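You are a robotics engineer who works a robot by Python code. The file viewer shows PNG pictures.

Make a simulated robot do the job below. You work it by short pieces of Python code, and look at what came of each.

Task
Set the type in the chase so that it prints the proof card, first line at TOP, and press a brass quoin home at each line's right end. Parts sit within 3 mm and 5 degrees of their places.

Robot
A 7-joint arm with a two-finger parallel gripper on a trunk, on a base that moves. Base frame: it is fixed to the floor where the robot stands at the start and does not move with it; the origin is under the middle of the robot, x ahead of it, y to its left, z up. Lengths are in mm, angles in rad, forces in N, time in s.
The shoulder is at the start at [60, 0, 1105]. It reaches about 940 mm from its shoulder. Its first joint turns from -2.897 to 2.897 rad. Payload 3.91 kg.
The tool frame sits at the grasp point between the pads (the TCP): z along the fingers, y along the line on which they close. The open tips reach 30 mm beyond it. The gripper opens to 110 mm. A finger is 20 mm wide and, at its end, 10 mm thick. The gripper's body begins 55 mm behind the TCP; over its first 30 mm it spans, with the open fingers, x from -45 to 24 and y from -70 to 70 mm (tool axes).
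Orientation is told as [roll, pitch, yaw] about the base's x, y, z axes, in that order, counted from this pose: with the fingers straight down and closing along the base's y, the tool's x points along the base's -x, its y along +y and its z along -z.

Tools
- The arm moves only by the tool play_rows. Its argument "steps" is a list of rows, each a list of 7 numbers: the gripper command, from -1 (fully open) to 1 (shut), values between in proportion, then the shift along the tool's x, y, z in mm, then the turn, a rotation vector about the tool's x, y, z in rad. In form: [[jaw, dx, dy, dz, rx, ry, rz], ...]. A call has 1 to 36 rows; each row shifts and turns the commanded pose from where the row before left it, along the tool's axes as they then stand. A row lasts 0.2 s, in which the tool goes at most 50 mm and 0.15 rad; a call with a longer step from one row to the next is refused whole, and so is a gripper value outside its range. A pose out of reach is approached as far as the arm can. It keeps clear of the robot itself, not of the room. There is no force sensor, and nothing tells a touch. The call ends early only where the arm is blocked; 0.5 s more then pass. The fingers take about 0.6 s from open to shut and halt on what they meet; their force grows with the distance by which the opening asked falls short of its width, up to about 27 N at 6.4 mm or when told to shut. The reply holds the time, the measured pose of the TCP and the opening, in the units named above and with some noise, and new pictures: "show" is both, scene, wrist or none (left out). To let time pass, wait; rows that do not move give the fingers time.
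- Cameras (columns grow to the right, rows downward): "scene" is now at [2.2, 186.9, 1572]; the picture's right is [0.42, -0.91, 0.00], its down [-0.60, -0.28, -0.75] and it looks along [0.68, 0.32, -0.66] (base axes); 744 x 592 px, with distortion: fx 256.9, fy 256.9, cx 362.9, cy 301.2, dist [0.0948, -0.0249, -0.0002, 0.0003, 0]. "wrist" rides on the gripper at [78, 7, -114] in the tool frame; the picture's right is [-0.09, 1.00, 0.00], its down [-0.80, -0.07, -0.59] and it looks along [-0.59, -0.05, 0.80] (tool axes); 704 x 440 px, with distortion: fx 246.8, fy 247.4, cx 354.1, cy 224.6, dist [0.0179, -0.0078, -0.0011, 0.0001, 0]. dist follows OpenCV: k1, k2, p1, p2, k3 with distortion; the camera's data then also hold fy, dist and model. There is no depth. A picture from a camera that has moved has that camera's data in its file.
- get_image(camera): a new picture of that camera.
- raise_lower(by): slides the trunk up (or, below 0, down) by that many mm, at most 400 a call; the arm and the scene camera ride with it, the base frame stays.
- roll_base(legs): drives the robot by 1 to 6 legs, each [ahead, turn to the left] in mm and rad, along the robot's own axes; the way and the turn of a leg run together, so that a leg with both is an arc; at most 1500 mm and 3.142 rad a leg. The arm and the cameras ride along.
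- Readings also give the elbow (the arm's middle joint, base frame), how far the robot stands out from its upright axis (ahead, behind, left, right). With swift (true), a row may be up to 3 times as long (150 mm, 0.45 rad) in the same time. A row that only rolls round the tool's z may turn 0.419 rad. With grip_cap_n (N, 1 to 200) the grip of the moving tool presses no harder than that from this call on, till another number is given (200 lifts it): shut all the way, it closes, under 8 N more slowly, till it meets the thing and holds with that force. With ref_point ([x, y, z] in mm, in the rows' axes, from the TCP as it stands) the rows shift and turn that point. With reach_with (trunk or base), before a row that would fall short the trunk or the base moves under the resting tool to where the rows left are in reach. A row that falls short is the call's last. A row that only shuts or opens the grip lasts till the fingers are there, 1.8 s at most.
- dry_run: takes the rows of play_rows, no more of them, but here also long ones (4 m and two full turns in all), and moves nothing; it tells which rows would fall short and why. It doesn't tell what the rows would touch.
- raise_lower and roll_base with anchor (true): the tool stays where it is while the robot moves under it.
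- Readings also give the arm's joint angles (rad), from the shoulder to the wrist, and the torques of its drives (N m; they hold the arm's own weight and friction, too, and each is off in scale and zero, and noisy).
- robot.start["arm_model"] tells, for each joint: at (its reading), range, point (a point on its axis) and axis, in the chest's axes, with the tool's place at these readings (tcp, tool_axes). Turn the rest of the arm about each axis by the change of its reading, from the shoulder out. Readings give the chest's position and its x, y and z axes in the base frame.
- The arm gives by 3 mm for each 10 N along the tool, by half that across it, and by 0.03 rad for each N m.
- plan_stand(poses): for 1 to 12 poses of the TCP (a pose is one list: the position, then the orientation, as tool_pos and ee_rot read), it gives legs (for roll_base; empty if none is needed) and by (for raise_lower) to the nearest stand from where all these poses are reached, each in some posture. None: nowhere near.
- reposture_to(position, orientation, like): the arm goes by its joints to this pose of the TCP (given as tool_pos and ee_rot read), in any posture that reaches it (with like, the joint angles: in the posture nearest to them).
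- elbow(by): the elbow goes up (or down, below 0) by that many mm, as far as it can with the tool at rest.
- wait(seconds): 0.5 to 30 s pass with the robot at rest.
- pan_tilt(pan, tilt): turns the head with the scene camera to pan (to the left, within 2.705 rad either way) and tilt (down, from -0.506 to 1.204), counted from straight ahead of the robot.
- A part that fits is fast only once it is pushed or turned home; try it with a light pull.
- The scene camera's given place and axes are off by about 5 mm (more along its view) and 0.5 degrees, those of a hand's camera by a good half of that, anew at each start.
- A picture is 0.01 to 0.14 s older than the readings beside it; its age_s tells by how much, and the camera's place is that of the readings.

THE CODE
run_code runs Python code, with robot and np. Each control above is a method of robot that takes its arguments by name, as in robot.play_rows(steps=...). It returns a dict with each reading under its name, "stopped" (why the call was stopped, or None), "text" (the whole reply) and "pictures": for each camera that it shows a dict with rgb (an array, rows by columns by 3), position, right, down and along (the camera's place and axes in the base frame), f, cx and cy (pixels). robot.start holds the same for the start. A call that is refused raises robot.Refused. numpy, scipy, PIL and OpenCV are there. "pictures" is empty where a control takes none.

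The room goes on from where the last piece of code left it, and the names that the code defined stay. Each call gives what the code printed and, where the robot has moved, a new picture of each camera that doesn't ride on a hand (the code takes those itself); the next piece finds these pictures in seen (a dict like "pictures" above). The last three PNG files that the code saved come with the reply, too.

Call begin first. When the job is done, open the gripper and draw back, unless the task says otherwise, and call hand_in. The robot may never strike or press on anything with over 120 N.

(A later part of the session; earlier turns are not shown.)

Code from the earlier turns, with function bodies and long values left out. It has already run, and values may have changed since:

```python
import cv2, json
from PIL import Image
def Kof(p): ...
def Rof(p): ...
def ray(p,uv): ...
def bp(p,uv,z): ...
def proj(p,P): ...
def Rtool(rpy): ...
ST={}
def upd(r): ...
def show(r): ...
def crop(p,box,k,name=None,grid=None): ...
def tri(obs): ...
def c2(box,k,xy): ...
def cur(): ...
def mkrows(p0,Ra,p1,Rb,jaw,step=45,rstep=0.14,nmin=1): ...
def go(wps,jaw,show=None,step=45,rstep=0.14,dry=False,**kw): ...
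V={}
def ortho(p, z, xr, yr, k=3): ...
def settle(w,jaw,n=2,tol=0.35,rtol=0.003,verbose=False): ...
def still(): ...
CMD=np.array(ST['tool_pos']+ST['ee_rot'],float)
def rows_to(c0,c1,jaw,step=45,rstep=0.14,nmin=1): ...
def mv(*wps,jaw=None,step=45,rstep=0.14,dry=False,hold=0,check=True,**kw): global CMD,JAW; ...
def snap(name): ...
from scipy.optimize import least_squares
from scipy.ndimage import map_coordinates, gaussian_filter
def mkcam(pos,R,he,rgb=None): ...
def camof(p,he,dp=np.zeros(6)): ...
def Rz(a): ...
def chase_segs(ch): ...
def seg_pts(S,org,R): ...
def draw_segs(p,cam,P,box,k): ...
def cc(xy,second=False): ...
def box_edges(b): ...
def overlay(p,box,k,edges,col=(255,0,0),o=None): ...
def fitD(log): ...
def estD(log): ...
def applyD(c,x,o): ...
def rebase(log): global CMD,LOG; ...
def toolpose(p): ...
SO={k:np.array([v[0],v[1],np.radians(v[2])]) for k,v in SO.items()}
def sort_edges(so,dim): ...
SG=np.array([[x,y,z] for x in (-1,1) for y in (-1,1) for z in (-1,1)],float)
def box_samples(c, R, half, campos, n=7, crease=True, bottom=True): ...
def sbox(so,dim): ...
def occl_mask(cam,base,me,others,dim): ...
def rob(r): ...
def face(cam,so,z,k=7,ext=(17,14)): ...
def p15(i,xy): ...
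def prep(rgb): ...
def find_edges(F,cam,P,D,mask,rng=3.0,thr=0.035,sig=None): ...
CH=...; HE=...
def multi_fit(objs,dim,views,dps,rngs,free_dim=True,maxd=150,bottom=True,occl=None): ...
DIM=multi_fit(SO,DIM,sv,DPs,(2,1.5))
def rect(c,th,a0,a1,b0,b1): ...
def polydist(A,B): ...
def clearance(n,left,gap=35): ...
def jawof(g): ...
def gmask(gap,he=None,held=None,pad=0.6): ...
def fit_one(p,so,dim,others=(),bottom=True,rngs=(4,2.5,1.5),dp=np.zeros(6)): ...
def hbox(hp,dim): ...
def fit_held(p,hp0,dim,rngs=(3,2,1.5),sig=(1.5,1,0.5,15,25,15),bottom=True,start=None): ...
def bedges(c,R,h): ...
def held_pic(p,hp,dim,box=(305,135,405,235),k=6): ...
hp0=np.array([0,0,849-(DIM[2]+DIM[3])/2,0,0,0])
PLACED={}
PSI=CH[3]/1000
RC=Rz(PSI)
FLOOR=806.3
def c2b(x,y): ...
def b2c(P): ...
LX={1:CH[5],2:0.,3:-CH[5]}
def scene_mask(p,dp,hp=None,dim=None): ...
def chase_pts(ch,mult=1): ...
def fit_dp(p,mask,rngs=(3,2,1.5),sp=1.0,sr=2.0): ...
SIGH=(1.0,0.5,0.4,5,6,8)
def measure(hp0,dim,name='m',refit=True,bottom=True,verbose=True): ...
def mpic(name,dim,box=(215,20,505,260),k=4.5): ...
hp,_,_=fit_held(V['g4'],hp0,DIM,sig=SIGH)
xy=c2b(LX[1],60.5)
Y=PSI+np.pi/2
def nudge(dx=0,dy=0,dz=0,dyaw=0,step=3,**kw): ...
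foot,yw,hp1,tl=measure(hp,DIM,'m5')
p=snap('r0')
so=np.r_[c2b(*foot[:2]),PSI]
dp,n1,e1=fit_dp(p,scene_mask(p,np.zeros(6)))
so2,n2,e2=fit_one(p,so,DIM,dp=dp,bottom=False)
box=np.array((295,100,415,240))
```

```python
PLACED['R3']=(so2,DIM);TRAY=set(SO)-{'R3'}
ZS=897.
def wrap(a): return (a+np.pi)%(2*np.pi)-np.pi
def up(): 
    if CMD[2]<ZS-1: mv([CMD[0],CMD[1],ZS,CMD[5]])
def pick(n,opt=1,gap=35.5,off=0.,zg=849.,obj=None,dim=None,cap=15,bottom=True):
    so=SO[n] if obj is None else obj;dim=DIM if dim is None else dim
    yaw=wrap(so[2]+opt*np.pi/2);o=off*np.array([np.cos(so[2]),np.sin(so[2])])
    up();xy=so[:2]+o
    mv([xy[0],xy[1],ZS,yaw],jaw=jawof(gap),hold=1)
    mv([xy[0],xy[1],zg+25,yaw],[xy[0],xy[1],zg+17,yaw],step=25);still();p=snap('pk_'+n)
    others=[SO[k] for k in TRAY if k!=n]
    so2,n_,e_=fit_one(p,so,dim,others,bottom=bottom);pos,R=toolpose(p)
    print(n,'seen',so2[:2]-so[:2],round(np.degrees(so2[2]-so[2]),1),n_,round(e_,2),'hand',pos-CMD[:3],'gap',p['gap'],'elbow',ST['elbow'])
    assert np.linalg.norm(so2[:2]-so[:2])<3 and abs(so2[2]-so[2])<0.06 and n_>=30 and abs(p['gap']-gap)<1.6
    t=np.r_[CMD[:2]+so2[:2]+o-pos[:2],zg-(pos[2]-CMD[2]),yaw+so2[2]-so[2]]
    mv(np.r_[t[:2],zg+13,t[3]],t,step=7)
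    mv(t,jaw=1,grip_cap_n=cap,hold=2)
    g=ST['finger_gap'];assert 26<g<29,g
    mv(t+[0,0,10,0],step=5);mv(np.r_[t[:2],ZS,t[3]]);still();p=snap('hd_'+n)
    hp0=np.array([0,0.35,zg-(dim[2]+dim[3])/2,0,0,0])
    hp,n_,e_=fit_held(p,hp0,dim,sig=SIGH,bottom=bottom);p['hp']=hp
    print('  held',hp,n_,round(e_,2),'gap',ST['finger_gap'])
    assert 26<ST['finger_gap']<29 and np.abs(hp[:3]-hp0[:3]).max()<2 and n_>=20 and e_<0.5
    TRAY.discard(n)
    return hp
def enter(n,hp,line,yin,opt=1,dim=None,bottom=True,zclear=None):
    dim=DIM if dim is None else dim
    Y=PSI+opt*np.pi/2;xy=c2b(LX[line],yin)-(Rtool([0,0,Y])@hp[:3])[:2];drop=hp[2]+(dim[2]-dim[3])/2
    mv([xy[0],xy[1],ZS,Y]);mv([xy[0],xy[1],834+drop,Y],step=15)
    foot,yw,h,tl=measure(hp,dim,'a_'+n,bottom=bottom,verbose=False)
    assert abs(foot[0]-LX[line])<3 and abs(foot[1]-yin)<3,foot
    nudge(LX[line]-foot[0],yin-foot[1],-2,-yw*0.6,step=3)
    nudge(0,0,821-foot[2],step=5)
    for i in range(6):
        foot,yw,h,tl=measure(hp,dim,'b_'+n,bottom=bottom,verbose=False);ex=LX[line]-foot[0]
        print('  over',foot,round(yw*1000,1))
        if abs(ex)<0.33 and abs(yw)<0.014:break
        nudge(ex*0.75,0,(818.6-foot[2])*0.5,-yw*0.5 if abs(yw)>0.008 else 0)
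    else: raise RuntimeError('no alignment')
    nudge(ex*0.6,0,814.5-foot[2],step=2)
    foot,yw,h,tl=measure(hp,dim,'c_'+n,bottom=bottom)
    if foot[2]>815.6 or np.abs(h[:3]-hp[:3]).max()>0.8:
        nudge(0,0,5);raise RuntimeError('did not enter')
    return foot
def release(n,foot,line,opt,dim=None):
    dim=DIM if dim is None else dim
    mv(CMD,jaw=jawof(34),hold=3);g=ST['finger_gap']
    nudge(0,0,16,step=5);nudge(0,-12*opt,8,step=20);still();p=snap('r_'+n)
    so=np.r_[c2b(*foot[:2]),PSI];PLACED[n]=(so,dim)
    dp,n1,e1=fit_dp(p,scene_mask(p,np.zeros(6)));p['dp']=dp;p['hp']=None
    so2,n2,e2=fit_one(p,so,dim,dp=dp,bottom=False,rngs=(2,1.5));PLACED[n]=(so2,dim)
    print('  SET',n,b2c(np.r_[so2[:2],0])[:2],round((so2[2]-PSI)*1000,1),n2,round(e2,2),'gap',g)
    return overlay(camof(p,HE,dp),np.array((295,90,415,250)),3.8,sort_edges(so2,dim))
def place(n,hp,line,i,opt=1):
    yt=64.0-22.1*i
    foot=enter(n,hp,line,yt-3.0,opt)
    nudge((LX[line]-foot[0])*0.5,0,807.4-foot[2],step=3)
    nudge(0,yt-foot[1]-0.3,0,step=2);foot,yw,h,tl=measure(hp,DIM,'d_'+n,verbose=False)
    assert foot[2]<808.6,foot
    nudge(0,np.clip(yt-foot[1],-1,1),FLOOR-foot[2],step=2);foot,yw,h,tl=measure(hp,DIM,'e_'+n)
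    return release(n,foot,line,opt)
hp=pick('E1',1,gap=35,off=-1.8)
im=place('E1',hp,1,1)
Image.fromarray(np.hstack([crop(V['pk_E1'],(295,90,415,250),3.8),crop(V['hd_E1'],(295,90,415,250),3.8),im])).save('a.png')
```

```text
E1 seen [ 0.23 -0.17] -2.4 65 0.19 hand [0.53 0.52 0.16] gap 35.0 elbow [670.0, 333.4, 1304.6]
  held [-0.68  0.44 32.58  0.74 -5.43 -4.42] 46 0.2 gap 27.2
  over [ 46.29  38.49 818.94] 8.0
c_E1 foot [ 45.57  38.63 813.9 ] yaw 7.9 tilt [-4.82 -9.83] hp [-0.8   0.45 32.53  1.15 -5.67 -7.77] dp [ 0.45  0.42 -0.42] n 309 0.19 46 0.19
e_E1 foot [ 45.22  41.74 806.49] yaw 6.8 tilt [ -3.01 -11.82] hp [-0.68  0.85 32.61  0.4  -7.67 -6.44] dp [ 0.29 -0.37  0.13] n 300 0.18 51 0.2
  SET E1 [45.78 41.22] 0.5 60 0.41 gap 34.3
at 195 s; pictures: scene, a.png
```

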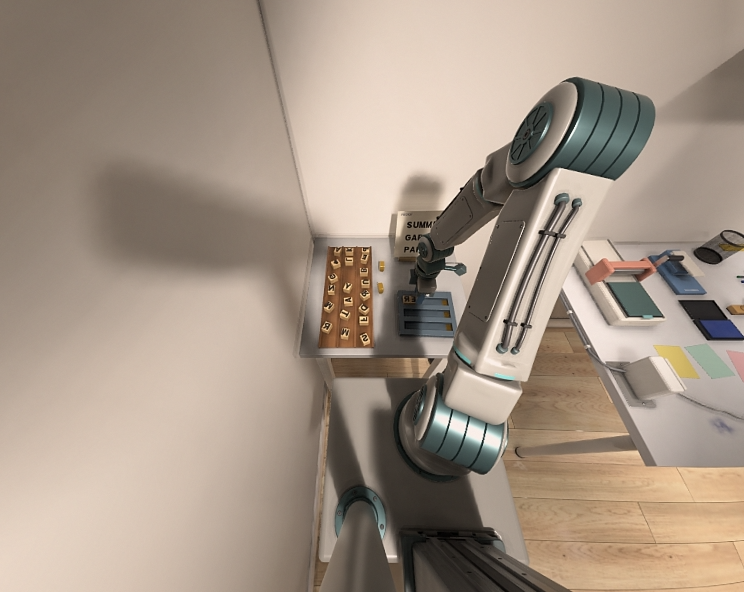

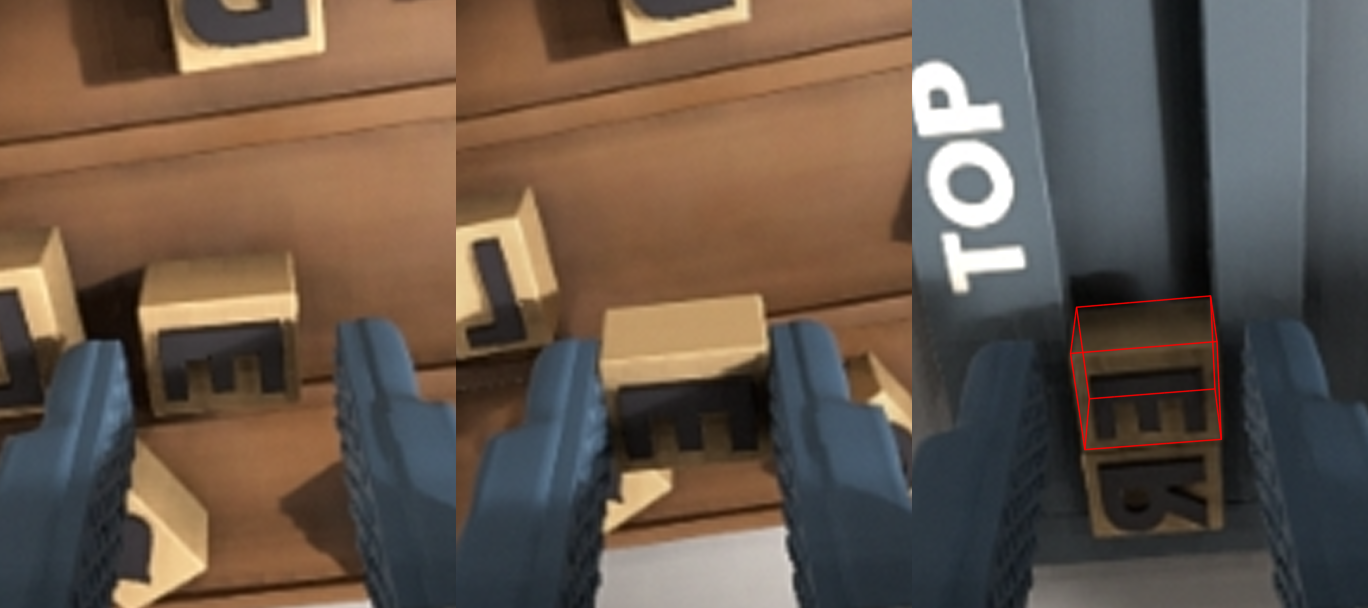

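```python
def fit_held(p,hp0,dim,rngs=(3,2,1.5),sig=(1.5,1,0.5,15,25,15),bottom=True,start=None):
    cam=mkcam(np.zeros(3),np.eye(3),HE,p['rgb']);F=prep(p['rgb']);m=gmask(p['gap'],pad=-0.3);hp=np.array(hp0 if start is None else start,float)
    cw=camof(p,HE);d0=np.linalg.norm(cw['tcp'][:2]-cw['position'][:2])
    for so,d in PLACED.values():
        if np.linalg.norm(so[:2]-cw['position'][:2])<d0-10 and np.linalg.norm(so[:2]-cw['tcp'][:2])<45 and cw['tcp'][2]<872:
            c,R,h=sbox(so,d);cv2.fillConvexPoly(m,cv2.convexHull(proj(cw,c+(SG*(h+[2,2,2]))@R.T).astype(np.int32)),1)
    for rng in rngs:
        c,R,h=hbox(hp,dim);U,Dd,Wt=box_samples(c,R,h,cam['position'],n=12,bottom=bottom)
        e,nr,ok,b=find_edges(F,cam,c+(U*h)@R.T,Dd@R.T,m,rng,thr=0.05)
        def raw(x):
            c,R,h=hbox(x,dim);return ((proj(cam,c+(U[ok]*h)@R.T)-e[ok])*nr[ok]).sum(1)
        hp=least_squares(lambda x:np.r_[Wt[ok]*rob(raw(x)/max(0.5,rng/3)),(x-hp0)/np.array(sig)],hp,x_scale=[1,1,1,20,20,20]).x
    return hp,ok.sum(),np.median(np.abs(raw(hp))) if ok.sum() else 9
def pick(n,opt=1,gap=35.5,off=0.,zg=849.,obj=None,dim=None,cap=15,bottom=True):
    so=SO[n] if obj is None else obj;dim=DIM if dim is None else dim
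    yaw=wrap(so[2]+opt*np.pi/2);o=off*np.array([np.cos(so[2]),np.sin(so[2])])
    up();xy=so[:2]+o
    # turn the hand before it gets near the wall
    if xy[1]>450: mv([xy[0] if xy[0]<900 else 900,440,ZS,yaw],jaw=jawof(gap))
    mv([xy[0],xy[1],ZS,yaw],jaw=jawof(gap),hold=1)
    mv([xy[0],xy[1],zg+25,yaw],[xy[0],xy[1],zg+17,yaw],step=25);still();p=snap('pk_'+n)
    others=[SO[k] for k in TRAY if k!=n]
    so2,n_,e_=fit_one(p,so,dim,others,bottom=bottom);pos,R=toolpose(p)
    print(n,'seen',so2[:2]-so[:2],round(np.degrees(so2[2]-so[2]),1),n_,round(e_,2),'hand',pos-CMD[:3],'gap',p['gap'],'elbow',ST['elbow'])
    assert np.linalg.norm(so2[:2]-so[:2])<3 and abs(so2[2]-so[2])<0.07 and n_>=30 and abs(p['gap']-gap)<1.6
    t=np.r_[CMD[:2]+so2[:2]+o-pos[:2],zg-(pos[2]-CMD[2]),yaw+0.3*(so2[2]-so[2])]
    mv(np.r_[t[:2],zg+13,t[3]],t,step=7)
    mv(t,jaw=1,grip_cap_n=cap,hold=2)
    g=ST['finger_gap'];assert 26<g<29,g
    mv(t+[0,0,10,0],step=5);mv(np.r_[t[:2],ZS,t[3]]);still();p=snap('hd_'+n)
    hp0=np.array([0,0.45,zg-(dim[2]+dim[3])/2,0,0,0])
    hp,n_,e_=fit_held(p,hp0,dim,sig=SIGH,bottom=bottom);p['hp']=hp
    print('  held',hp,n_,round(e_,2),'gap',ST['finger_gap'])
    assert 26<ST['finger_gap']<29 and np.abs(hp[:3]-hp0[:3]).max()<2 and n_>=20 and e_<0.5
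    TRAY.discard(n)
    if xy[1]>450: mv([min(t[0],900),440,ZS,t[3]])
    elif xy[0]>900: mv([880,max(t[1],380),ZS,t[3]])
    return hp
def place(n,hp,line,i,opt=1):
    yt=64.0-22.1*i
    foot=enter(n,hp,line,yt-(3.0 if opt==1 or i==0 else 8.0),opt)
    nudge((LX[line]-foot[0])*0.5,0,807.4-foot[2],step=3)
    nudge(0,yt-foot[1]-0.3,0,step=2);foot,yw,h,tl=measure(hp,DIM,'d_'+n,verbose=False)
    assert foot[2]<808.6,foot
    nudge(0,np.clip(yt-foot[1],-1,1),FLOOR-foot[2],step=2);foot,yw,h,tl=measure(hp,DIM,'e_'+n)
    return release(n,foot,line,opt)
def job(n,line,i,opt,**kw):
    hp=pick(n,opt,**kw);im=place(n,hp,line,i,opt)
    return np.hstack([crop(V['pk_'+n],(295,90,415,250),3.8),held_pic(V['hd_'+n],hp,DIM,(295,90,415,250),3.8),im])
a=job('M1',1,2,1);Image.fromarray(a).save('a.png')
b=job('M2',1,3,-1);Image.fromarray(np.vstack([a,b])).save('a.png')
```

```text
M1 seen [-0.39 -0.33] -0.1 65 0.16 hand [ 0.29 -0.11 -0.37] gap 35.4 elbow [500.9, 471.2, 1400.2]
  held [ 0.49  0.37 32.18  0.52  1.45 -1.31] 44 0.13 gap 27.4
  over [ 45.67  16.06 819.49] 5.2
c_M1 foot [ 45.7   16.22 814.35] yaw 5.0 tilt [ 1.02 -4.38] hp [ 0.57  0.45 32.13  0.39 -1.4  -0.9 ] dp [ 0.23 -0.03  0.52] n 295 0.18 51 0.15
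e_M1 foot [ 46.17  19.56 807.66] yaw 4.7 tilt [-1.08 -1.32] hp [ 0.72  0.32 31.78  1.39  0.4  -0.9 ] dp [ 0.1 -0.   1.5] n 276 0.21 48 0.29
  SET M1 [46.27 20.21] -4.7 57 0.27 gap 34.6
M2 seen [-0.33 -0.73] 0.3 69 0.15 hand [0.16 0.09 0.17] gap 35.4 elbow [590.6, 410.5, 1372.1]
  held [-0.68  0.44 31.91  0.25  2.16 -0.95] 41 0.18 gap 27.1
  over [ 46.07 -10.06 819.04] -0.9
c_M2 foot [ 46.28  -9.76 814.47] yaw -1.5 tilt [ 0.43 -2.97] hp [-0.41  0.48 31.49  0.01  4.47  0.56] dp [-0.04  0.65  0.22] n 276 0.26 44 0.25
e_M2 foot [ 45.88  -3.11 806.88] yaw -1.4 tilt [ 0.62 -0.36] hp [-0.83  0.44 31.89  0.11  2.18 -0.43] dp [0.29 0.27 0.32] n 275 0.24 11 0.11
  SET M2 [45.84 -3.65] -22.0 54 0.3 gap 34.2
at 251 s; pictures: scene, a.png
```

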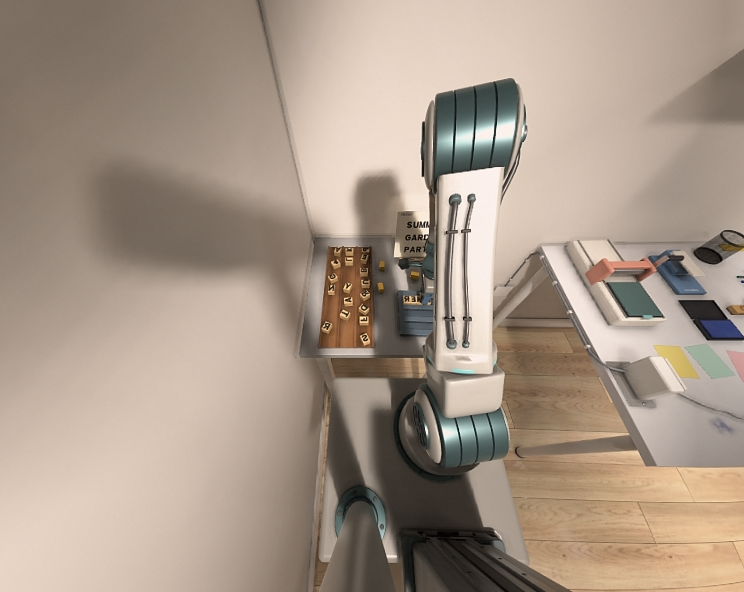

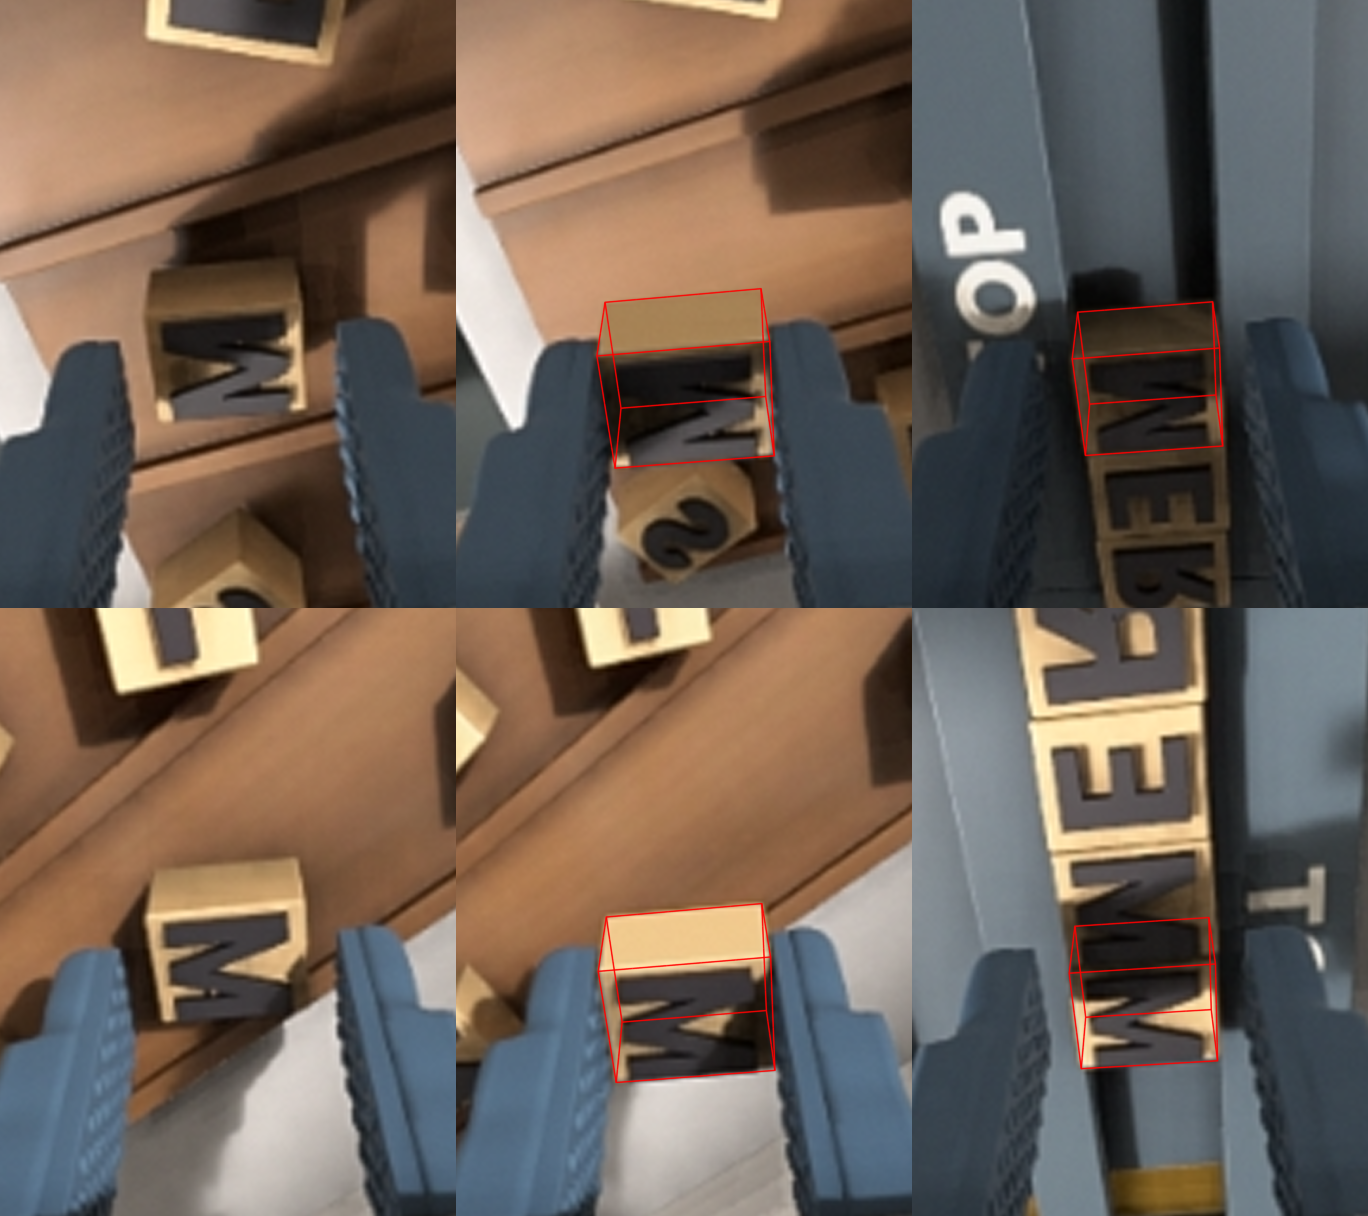

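```python
a=job('U',1,4,1);Image.fromarray(a).save('a.png')
up()
mv(CMD,jaw=-1,hold=3)
mv([740,400,ZS,0],[678,418,875,0]);still();snap('S1')
mv([674,418,868,0]);still();snap('S2')
mv([700,440,ZS,0],[860,515,880,0]);still();snap('N1')
mv([858,520,872,0]);still();snap('N2')
mv([858,450,ZS,0],[820,300,980,0])
Rt=Rtool([0,-0.6,0]);print(Rt[:,2])
mv([900,265,990,0,-0.6,0]);still();snap('card1')
mv([895,180,975,0,-0.6,0]);still();snap('card2')
mv([800,250,980,0,0,0])
Image.fromarray(np.vstack([np.hstack([crop(V[k],(150,0,550,260),1.75) for k in kk]) for kk in (('S2','N2'),('card1','card2'))])).save('b.png')
```

```text
U seen [-0.21  0.09] -0.2 70 0.2 hand [ 0.06 -0.19 -0.04] gap 35.4 elbow [623.0, 368.5, 1358.7]
  held [ 0.38  0.19 32.5  -0.68  1.35  2.47] 48 0.15 gap 27.2
  over [ 46.47 -26.68 819.19] -1.0
  over [ 46.47 -26.69 819.21] -1.0
  over [ 46.46 -26.68 819.2 ] -0.9
  over [ 45.54 -26.74 819.01] -1.0
  over [ 46.61 -26.64 818.98] -1.1
  over [ 45.65 -26.62 818.82] -0.8
Traceback (most recent call last):
  File "code32", line 2, in <module>
    a=job('U',1,4,1);Image.fromarray(a).save('a.png')
  File "code31", line 49, in job
    hp=pick(n,opt,**kw);im=place(n,hp,line,i,opt)
                           ~~~~~^^^^^^^^^^^^^^^^^
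  File "code31", line 42, in place
    foot=enter(n,hp,line,yt-(3.0 if opt==1 or i==0 else 8.0),opt)
  File "code30", line 41, in enter
    else: raise RuntimeError('no alignment')
          ^^^^^^^^^^^^^^^^^^^^^^^^^^^^^^^^^^
RuntimeError: no alignment
at 271 s; pictures: scene
```

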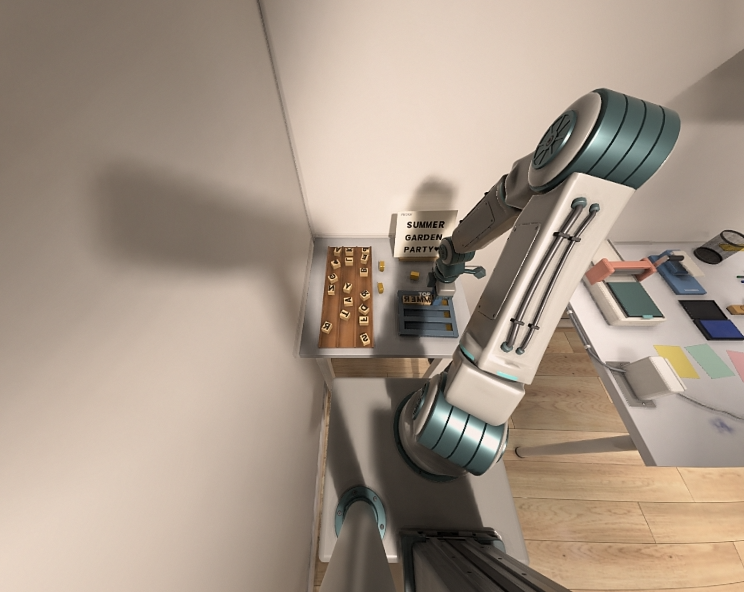

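```python
def enter(n,hp,line,yin,opt=1,dim=None,bottom=True,resume=False):
    dim=DIM if dim is None else dim
    Y=PSI+opt*np.pi/2;xy=c2b(LX[line],yin)-(Rtool([0,0,Y])@hp[:3])[:2];drop=hp[2]+(dim[2]-dim[3])/2
    if not resume:
        mv([xy[0],xy[1],ZS,Y]);mv([xy[0],xy[1],834+drop,Y],step=15)
        foot,yw,h,tl=measure(hp,dim,'a_'+n,bottom=bottom,verbose=False)
        assert abs(foot[0]-LX[line])<3 and abs(foot[1]-yin)<3,foot
        nudge(LX[line]-foot[0],yin-foot[1],-2,-yw*0.6,step=3)
        nudge(0,0,821-foot[2],step=5)
    for i in range(7):
        foot,yw,h,tl=measure(hp,dim,'b_'+n,bottom=bottom,verbose=False);ex=LX[line]-foot[0]
        print('  over',foot,round(yw*1000,1))
        if abs(ex)<0.35+0.03*i and abs(yw)<0.014:break
        nudge(ex*0.8,0,4,-yw*0.5 if abs(yw)>0.008 else 0,step=4);nudge(0,0,-4+np.clip(819-foot[2],-1,1),step=2)
    else: raise RuntimeError('no alignment')
    nudge(ex*0.6,0,814.5-foot[2],step=2)
    foot,yw,h,tl=measure(hp,dim,'c_'+n,bottom=bottom)
    if foot[2]>816 or np.abs(h[:3]-hp[:3]).max()>0.9:
        nudge(0,0,5);raise RuntimeError('did not enter')
    return foot
def place(n,hp,line,i,opt=1,resume=False):
    yt=64.0-22.1*i
    foot=enter(n,hp,line,yt-(3.5 if opt==1 or i==0 else 8.0),opt,resume=resume)
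    nudge((LX[line]-foot[0])*0.5,0,807.4-foot[2],step=3)
    nudge(0,yt-foot[1]-0.3,0,step=2);foot,yw,h,tl=measure(hp,DIM,'d_'+n,verbose=False)
    assert foot[2]<808.8,foot
    nudge(0,np.clip(yt-foot[1],-1,1),FLOOR-foot[2],step=2);foot,yw,h,tl=measure(hp,DIM,'e_'+n)
    return release(n,foot,line,opt)
a=place('U',V['hd_U']['hp'],1,4,1,resume=True);Image.fromarray(a).save('a.png')
up()
mv(CMD,jaw=-1,hold=3)
mv([740,400,ZS,0],[678,418,875,0]);still();snap('S1')
mv([674,418,868,0]);still();snap('S2')
mv([700,440,ZS,0],[860,515,880,0]);still();snap('N1')
mv([858,520,872,0]);still();snap('N2')
mv([858,450,ZS,0],[820,300,980,0])
Rt=Rtool([0,-0.6,0]);print(Rt[:,2]);assert Rt[0,2]>0
mv([900,265,990,0,-0.6,0]);still();snap('card1')
mv([895,180,975,0,-0.6,0]);still();snap('card2')
mv([800,250,980,0,0,0])
Image.fromarray(np.vstack([np.hstack([crop(V[k],(150,0,550,260),1.75) for k in kk]) for kk in (('S2','N2'),('card1','card2'))])).save('b.png')
```

```text
over [ 45.7  -26.85 818.32] -2.1
c_U foot [ 45.7  -26.79 814.13] yaw 2.1 tilt [-1.93 -3.31] hp [ 0.4   0.44 32.82 -0.24 -4.04  1.11] dp [ 0.41 -0.17  0.46] n 272 0.17 49 0.19
e_U foot [ 45.43 -24.76 807.22] yaw -5.3 tilt [ 0.18 -1.27] hp [ 0.55  0.84 32.28 -2.19 -2.57  8.05] dp [0.22 0.23 0.74] n 268 0.18 52 0.41
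  SET U [ 45.93 -24.2 ] -6.8 60 0.4 gap 34.3
[ 0.56  0.   -0.83]
at 296 s; pictures: scene, a.png, b.png
```

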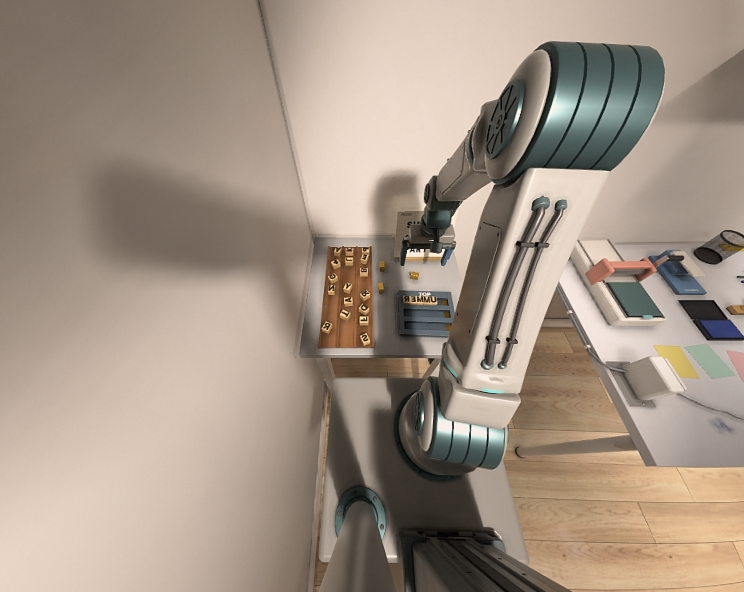

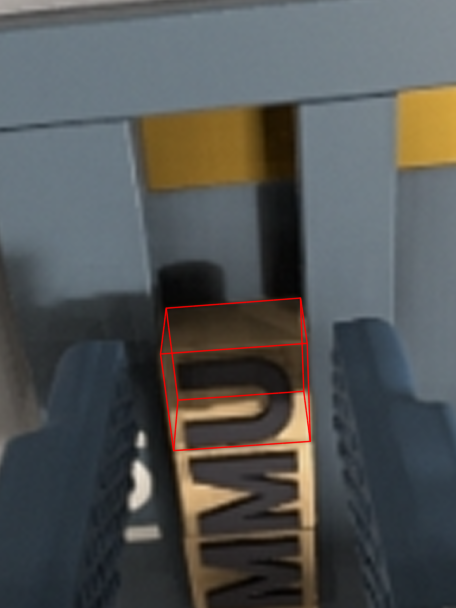

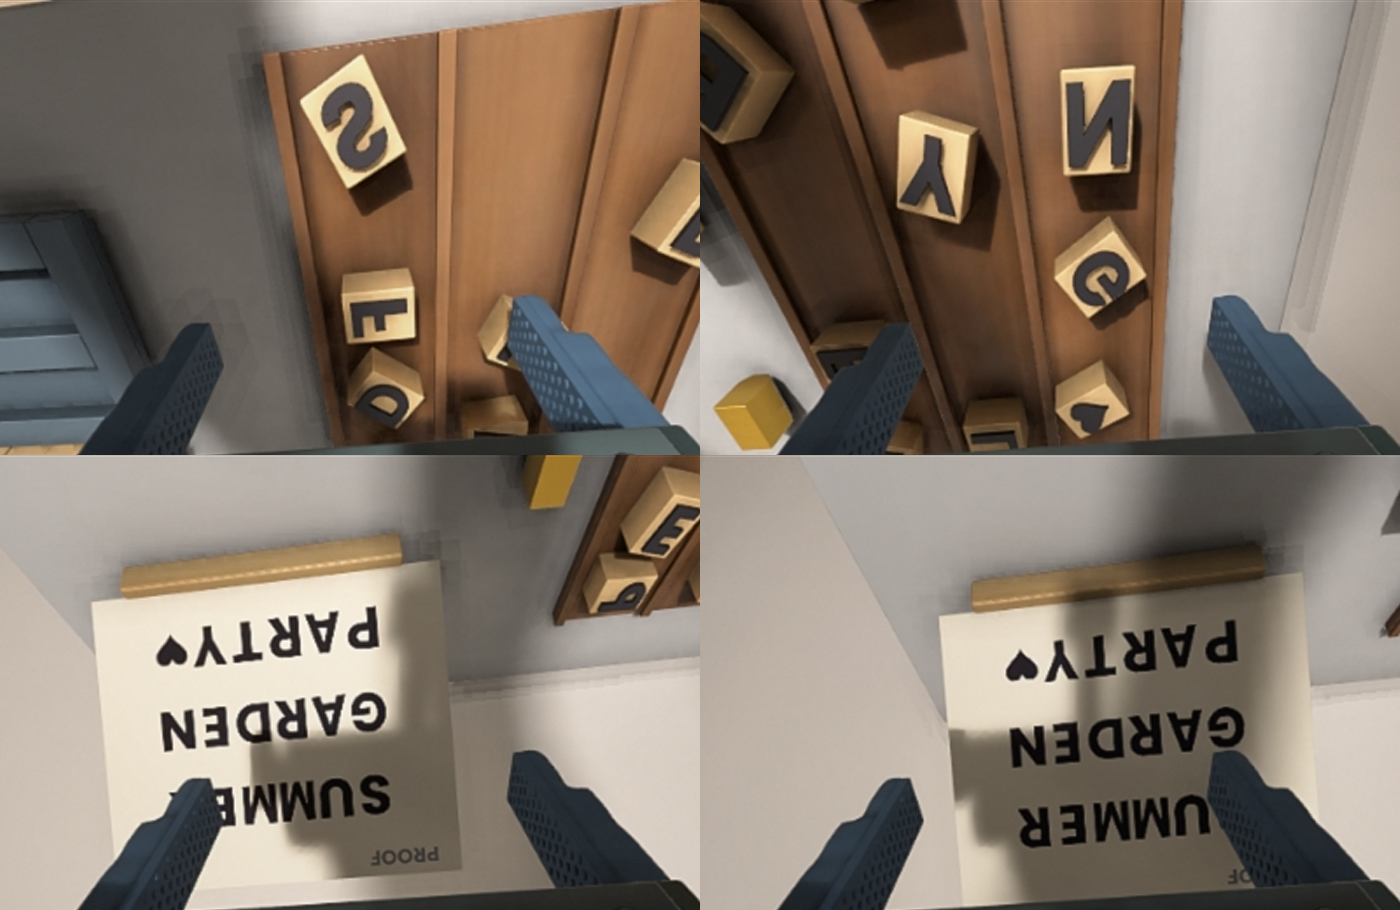

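```python
def cardpx(i,xy): return (150+(xy[0]-700*i)/1.75,(xy[1]-455)/1.75)
ca,cb=camof(V['card1'],HE),camof(V['card2'],HE)
BL=tri([(ca,cardpx(0,(440,561))),(cb,cardpx(1,(1302,573)))])[0];BR=tri([(ca,cardpx(0,(92,603))),(cb,cardpx(1,(939,617)))])[0]
Nn=tri([(ca,cardpx(0,(180,731))),(cb,cardpx(1,(1029,747)))])[0];Pf=tri([(ca,cardpx(0,(378,859))),(cb,cardpx(1,(1234,876)))])[0]
print(BL,BR,Nn,Pf)
ex_=(BR-BL)/np.linalg.norm(BR-BL);ey_=Pf-BL-(Pf-BL)@ex_*ex_;ey_/=np.linalg.norm(ey_);nn=np.cross(ex_,ey_)
def cardpatch(cam,px,k=9,ext=(17,14),sc=1.1):
    d=ray(cam,[px])[0];c=cam['position']+d*((BL-cam['position'])@nn)/(d@nn)
    a=np.arange(ext[0],-ext[0],-1/k)*sc;b=np.arange(ext[1],-ext[1],-1/k)*sc;A,B=np.meshgrid(a,b,indexing='ij')
    uv=proj(cam,c+A.reshape(-1,1)*ey_+B.reshape(-1,1)*ex_).astype(np.float32)   # mirrored
    return cv2.remap(cam['rgb'],uv[:,0].reshape(A.shape),uv[:,1].reshape(A.shape),cv2.INTER_CUBIC)
def nrm(t):
    g=t[...,0].astype(np.float32);lo,hi=np.percentile(g,10),np.percentile(g[30:-30,30:-30],85);return np.clip((g-lo)/(hi-lo),0,1)
rows=[]
for n,views_,cp in (('S',('S1','S2'),cardpatch(ca,cardpx(0,(375,794)))),('N',('N1','N2'),cardpatch(ca,cardpx(0,(180,731))))):
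    row=[cp]
    for k in views_:
        so2,_,_=fit_one(V[k],SO[n],DIM);t=face(camof(V[k],HE),so2,DIM[2]+1.6,9);row+=[t,t[::-1,::-1]]
        for tt,lab in ((t,'as is'),(t[::-1,::-1],'turned')):
            A=gaussian_filter(nrm(tt),3);B=gaussian_filter(nrm(cp),1);m=np.zeros(A.shape,np.uint8);m[45:-45,40:-40]=1
            try:
                cc_,W=cv2.findTransformECC(B,A,np.eye(2,3,dtype=np.float32),cv2.MOTION_AFFINE,(3,200,1e-6),m,5);print(n,k,lab,round(cc_,4))
            except Exception as e: print('fail')
    rows.append(np.hstack(row))
Image.fromarray(np.vstack(rows)).save('a.png')
```

```text
[949.19 315.27 814.09] [952.05 114.19 814.26] [977.66 160.48 888.11] [1004.82  269.52  965.  ]
S S1 as is 0.93
S S1 turned 0.9289
S S2 as is 0.9238
S S2 turned 0.9244
N N1 as is 0.9407
N N1 turned 0.9387
N N2 as is 0.9342
N N2 turned 0.9328
at 296 s; pictures: a.png
```

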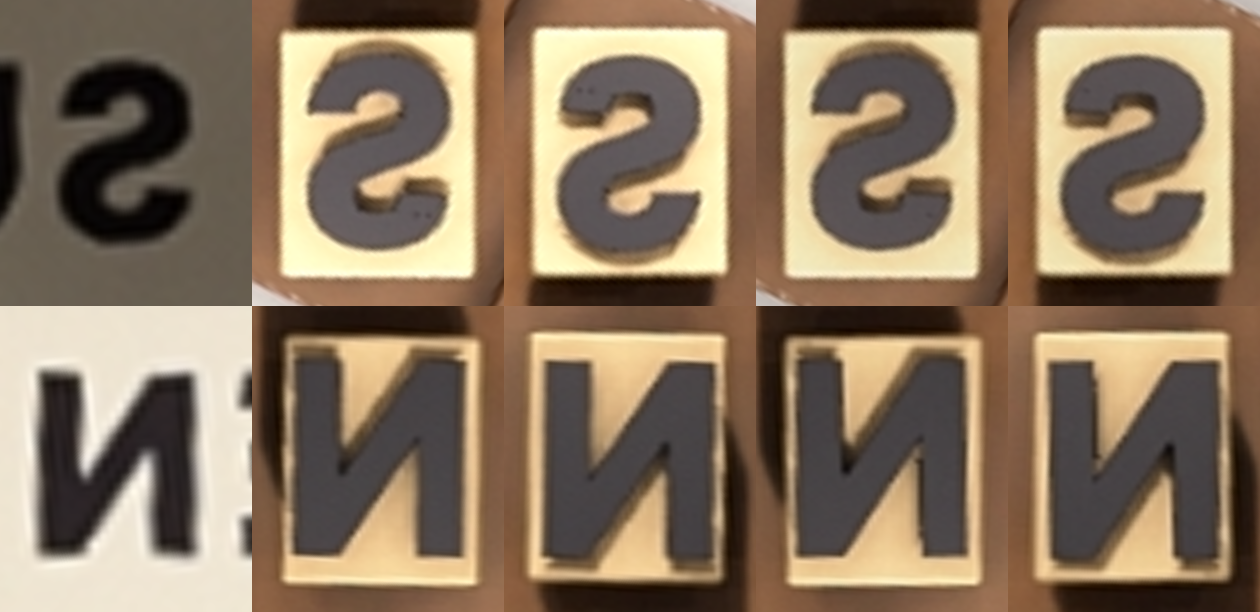

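```python
d=ray(ca,[cardpx(0,(375,794))])[0];Sc=ca['position']+d*((BL-ca['position'])@nn)/(d@nn);print(Sc,ey_)
mv([880,262,1030,0,-0.9,0])
cks=[]
for i,(dx,dy,dz) in enumerate([(0,0,0),(0,7,3),(-2,-8,1),(-3,14,6),(0,-15,8)]):
    mv([958+dx,262+dy,1025+dz,0,-0.9,0],step=25);still();snap('cs%d'%i);cks.append('cs%d'%i)
mv([880,262,1030,0,-0.9,0],[800,250,980,0,0,0])
def soft_card(t):
    g=t[...,0].astype(np.float32);bg=cv2.GaussianBlur(cv2.morphologyEx(g,cv2.MORPH_CLOSE,np.ones((75,75))),(0,0),8);q=g/bg;lo=np.percentile(q,8);return np.clip((1-q)/(1-lo),0,1)
def align(ref,img,mode=cv2.MOTION_AFFINE):
    m=np.zeros(ref.shape,np.uint8);m[35:-35,38:-38]=1
    c,W=cv2.findTransformECC(ref,img,np.eye(2,3,dtype=np.float32),mode,(3,300,1e-7),m,5)
    return cv2.warpAffine(img,W,ref.shape[::-1],flags=cv2.INTER_CUBIC|cv2.WARP_INVERSE_MAP),c
cs=[]
for k in cks:
    cam=camof(V[k],HE);g=soft_card(cardpatch(cam,proj(cam,Sc)[0],sc=1.04));g[:,:38]=0;cs.append(g)
Cs=np.mean([align(cs[0],g)[0] for g in cs],0).astype(np.float32)
def soft_sort(t):
    t=t.astype(np.float32);q=(t[...,0]-t[...,2])/(t.sum(2)+30);lo=np.percentile(q,12);g=np.clip((lo+0.1-q)/0.1,0,1)*np.clip((190-t[...,0])/50,0,1)
    g[:42]=0;g[-42:]=0;g[:,:40]=0;g[:,-40:]=0;return g.astype(np.float32)
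ss_=[soft_sort(face(camof(V[k],HE),fit_one(V[k],SO['S'],DIM)[0],DIM[2]+1.6,9)) for k in ('S1','S2','s0')]
Ss=np.mean([align(ss_[0],g)[0] for g in ss_],0).astype(np.float32);Sb=gaussian_filter(Ss,3.5)
a1,c1=align(Cs,Sb);a2,c2_=align(Cs,Sb[::-1,::-1].copy());print('as is',c1,'turned',c2_)
dC=Cs-align(Cs,Cs[::-1,::-1].copy(),cv2.MOTION_TRANSLATION)[0];dS=a1-align(a1,a1[::-1,::-1].copy(),cv2.MOTION_TRANSLATION)[0]
print(np.corrcoef(dC.ravel(),dS.ravel())[0,1])
im=np.hstack([Cs,Ss,a1,0.5+dC*1.2,0.5+dS*1.2]);Image.fromarray((np.clip(im,0,1)*255).astype(np.uint8)).save('a.png')
crop(V['cs0'],(150,0,550,260),3,'b.png');
```

```text
[992.34 270.41 930.78] [0.34 0.01 0.94]
as is 0.9666542614450732 turned 0.9690640725132628
-0.30115551775052163
at 307 s; pictures: scene, a.png, b.png
```

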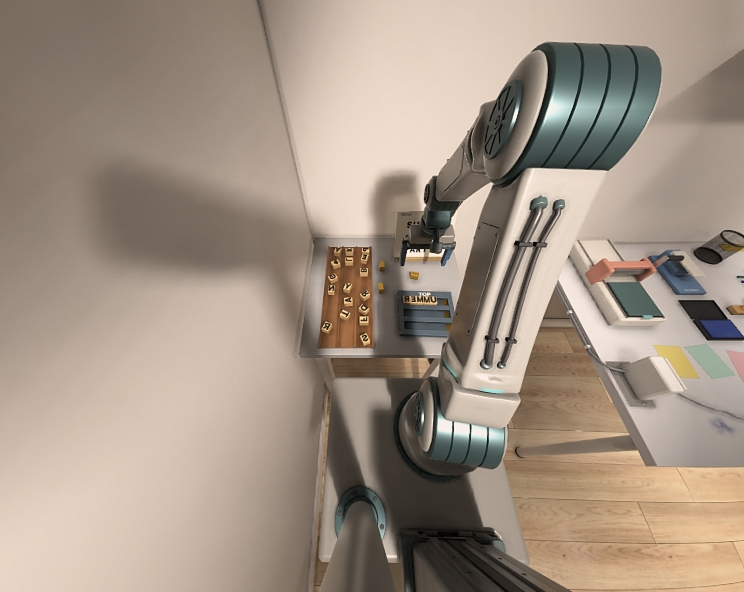

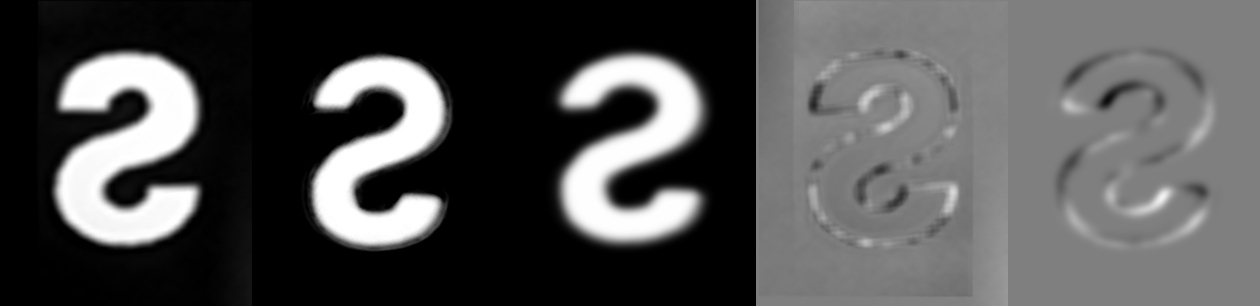

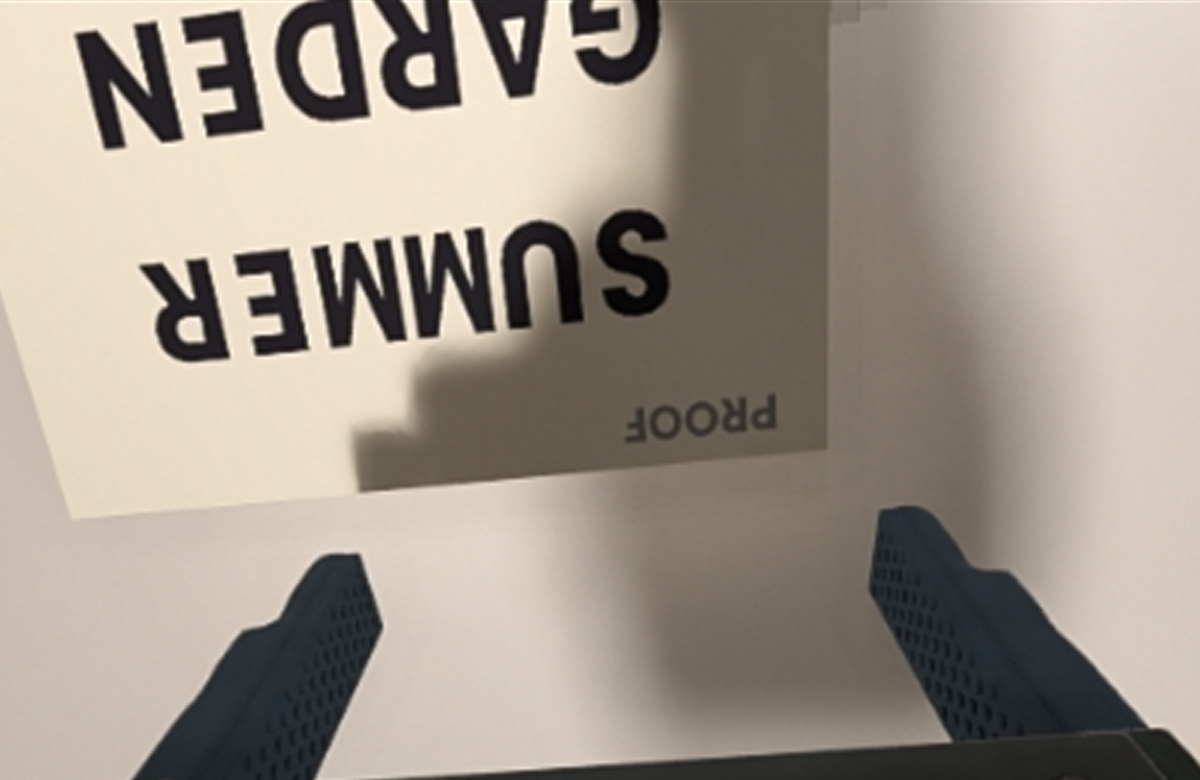

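```python
SO['S'][2]=wrap(SO['S'][2]+np.pi)
mv([740,330,ZS,0])
a=job('S',1,5,1);Image.fromarray(a).save('a.png')
def chase_ortho(p,z,k=6,xr=(-80,92),yr=(-95,95)):
    cam=camof(p,HE,p['dp'])
    a=np.arange(xr[1],xr[0],-1/k);b=np.arange(yr[1],yr[0],-1/k);A,B=np.meshgrid(a,b,indexing='ij')
    uv=proj(cam,np.c_[A.ravel(),B.ravel(),np.full(A.size,z)]@RC.T+np.r_[CH[:2],0]).astype(np.float32)
    return cv2.remap(cam['rgb'],uv[:,0].reshape(A.shape),uv[:,1].reshape(A.shape),cv2.INTER_CUBIC)
def overview(name,w):
    up();mv(CMD,jaw=-1,hold=1);mv(w);still();p=snap(name);p['dp'],n1,e1=fit_dp(p,scene_mask(p,np.zeros(6)));p['hp']=None;print(name,p['dp'],n1,e1);return p
p=overview('o1',[800,220,905,0])
o=chase_ortho(p,DIM[2],7,(20,75))
for i in range(7): x=int((95-(75-22.1*i))*7);cv2.line(o,(x,0),(x,60),(255,0,0),1)
Image.fromarray(o).save('b.png')
```

```text
S seen [-0.8   0.43] 1.6 65 0.3 hand [0.29 1.11 0.21] gap 35.6 elbow [532.4, 404.6, 1417.5]
  held [-0.01  0.12 32.67 -0.2  -4.78  1.27] 50 0.24 gap 27.5
  over [ 45.61 -50.16 819.49] 0.8
  over [ 46.   -50.09 818.91] 1.0
c_S foot [ 45.93 -49.99 813.85] yaw -0.4 tilt [  1.55 -12.14] hp [-0.2   0.56 32.96 -0.76 -9.8   2.3 ] dp [ 0.46 -0.01  0.09] n 211 0.12 50 0.21
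e_S foot [ 46.44 -46.58 806.96] yaw 0.9 tilt [ 0.32 -2.65] hp [-0.34 -0.16 32.25 -0.08 -0.97  1.29] dp [0.47 0.44 0.56] n 212 0.15 47 0.52
  SET S [ 46.11 -47.19] 25.4 56 0.3 gap 34.2
o1 [-0.08 -0.27  0.6   0.16  0.19 -1.3 ] 173 0.1488190815200501
at 340 s; pictures: scene, a.png, b.png
```

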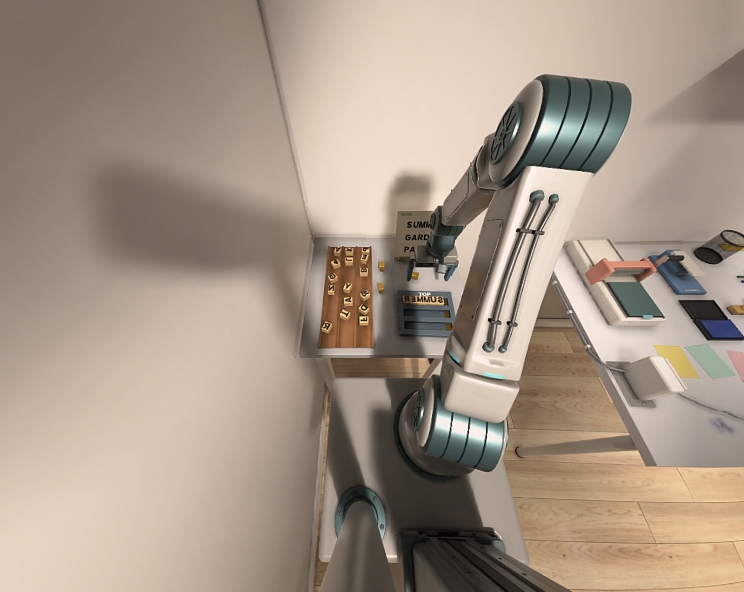

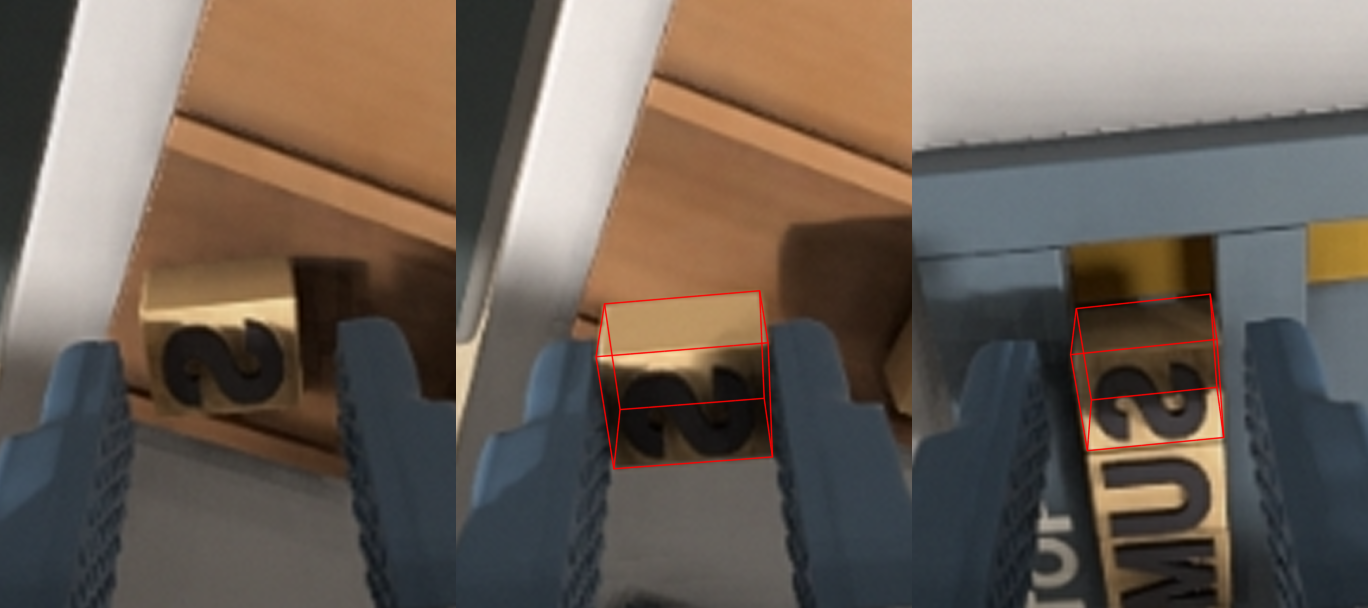

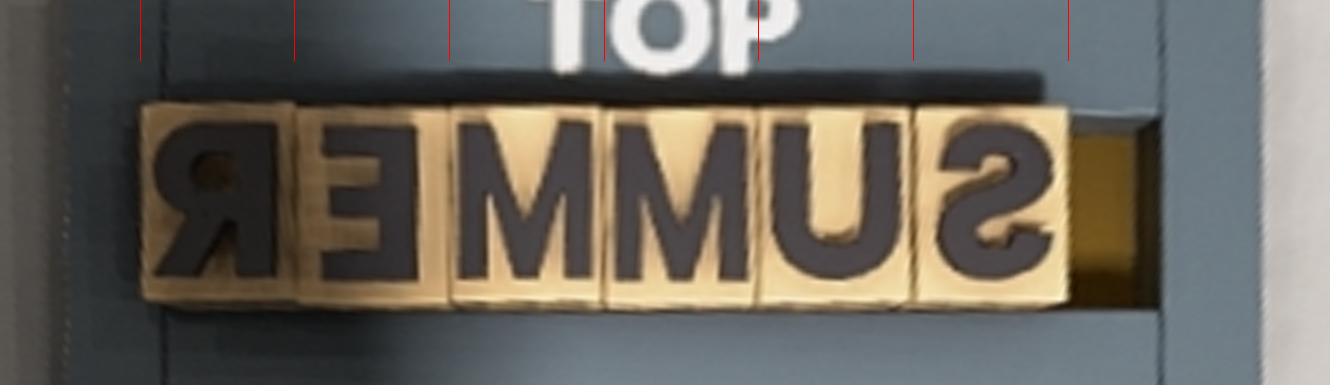

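```python
ims=[]
mv([800,300,ZS,0])
for i,(n,opt) in enumerate((('H',1),('Y',1),('T',1))):
    ims.append(job(n,3,i,opt));Image.fromarray(np.vstack(ims)).resize((1026,456*len(ims))).save('a.png')
```

```text
H seen [ 0.61 -0.35] 0.3 70 0.13 hand [ 0.84 -0.11  0.16] gap 35.2 elbow [672.1, 381.3, 1284.8]
  held [-0.13  0.35 32.68 -0.    1.55 -0.45] 47 0.19 gap 27.1
  over [-45.55  60.5  818.84] 0.5
  over [-46.12  60.95 818.77] 1.3
c_H foot [-46.07  61.12 814.56] yaw 1.5 tilt [3.4  4.55] hp [-0.16  0.39 32.83 -0.43  3.68  0.74] dp [0.29 0.23 0.12] n 216 0.15 47 0.16
e_H foot [-46.47  63.81 806.53] yaw 2.1 tilt [2.52 3.78] hp [-0.38  0.68 33.03 -0.56  2.44 -0.45] dp [-0.06  0.51  0.91] n 212 0.13 49 0.28
  SET H [-46.1   63.87] -4.2 60 0.36 gap 34.5
Y seen [-0.17 -0.17] -0.5 67 0.13 hand [ 0.35  0.63 -0.44] gap 35.2 elbow [640.2, 336.3, 1347.3]
  held [-0.18  0.57 32.64 -0.27 -5.79  0.6 ] 47 0.24 gap 27.0
  over [-46.06  37.87 818.6 ] 6.8
c_Y foot [-45.99  38.07 814.36] yaw 6.8 tilt [-2.59 -5.18] hp [-0.32  0.6  32.8  -0.26 -8.12 -1.1 ] dp [0.4  0.71 0.64] n 239 0.14 48 0.19
e_Y foot [-46.32  41.68 807.12] yaw 4.1 tilt [-1.2  -4.58] hp [-0.2   0.84 32.67 -1.4  -7.94  1.43] dp [0.16 0.7  0.71] n 222 0.13 51 0.31
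  SET Y [-45.77  41.46] -2.9 60 0.3 gap 34.2
T seen [ 0.07 -0.21] 0.5 70 0.18 hand [ 0.36 -0.2   0.06] gap 35.4 elbow [562.4, 420.2, 1394.3]
  held [-0.1   0.14 32.71  0.37 -3.09 -1.36] 43 0.21 gap 27.4
  over [-45.53  16.05 818.66] -1.3
  over [-46.53  16.09 819.28] -1.6
  over [-45.2   16.15 819.11] -1.2
  over [-46.63  16.27 818.66] -0.8
  over [-45.42  16.09 819.39] -0.9
  over [-46.29  16.35 818.18] -1.5
c_T foot [-45.79  16.12 814.19] yaw 2.1 tilt [-0.94 -4.39] hp [-0.16  0.58 32.92  0.38 -6.54 -2.68] dp [ 0.53 -0.25  0.13] n 232 0.11 49 0.18
e_T foot [-46.    19.67 807.11] yaw -2.4 tilt [0.95 0.79] hp [-0.16  0.64 32.43 -0.39 -2.47  1.64] dp [-0.49 -0.35  0.28] n 220 0.12 48 0.42
  SET T [-45.63  18.9 ] -40.5 58 0.48 gap 34.4
at 425 s; pictures: scene, a.png
```

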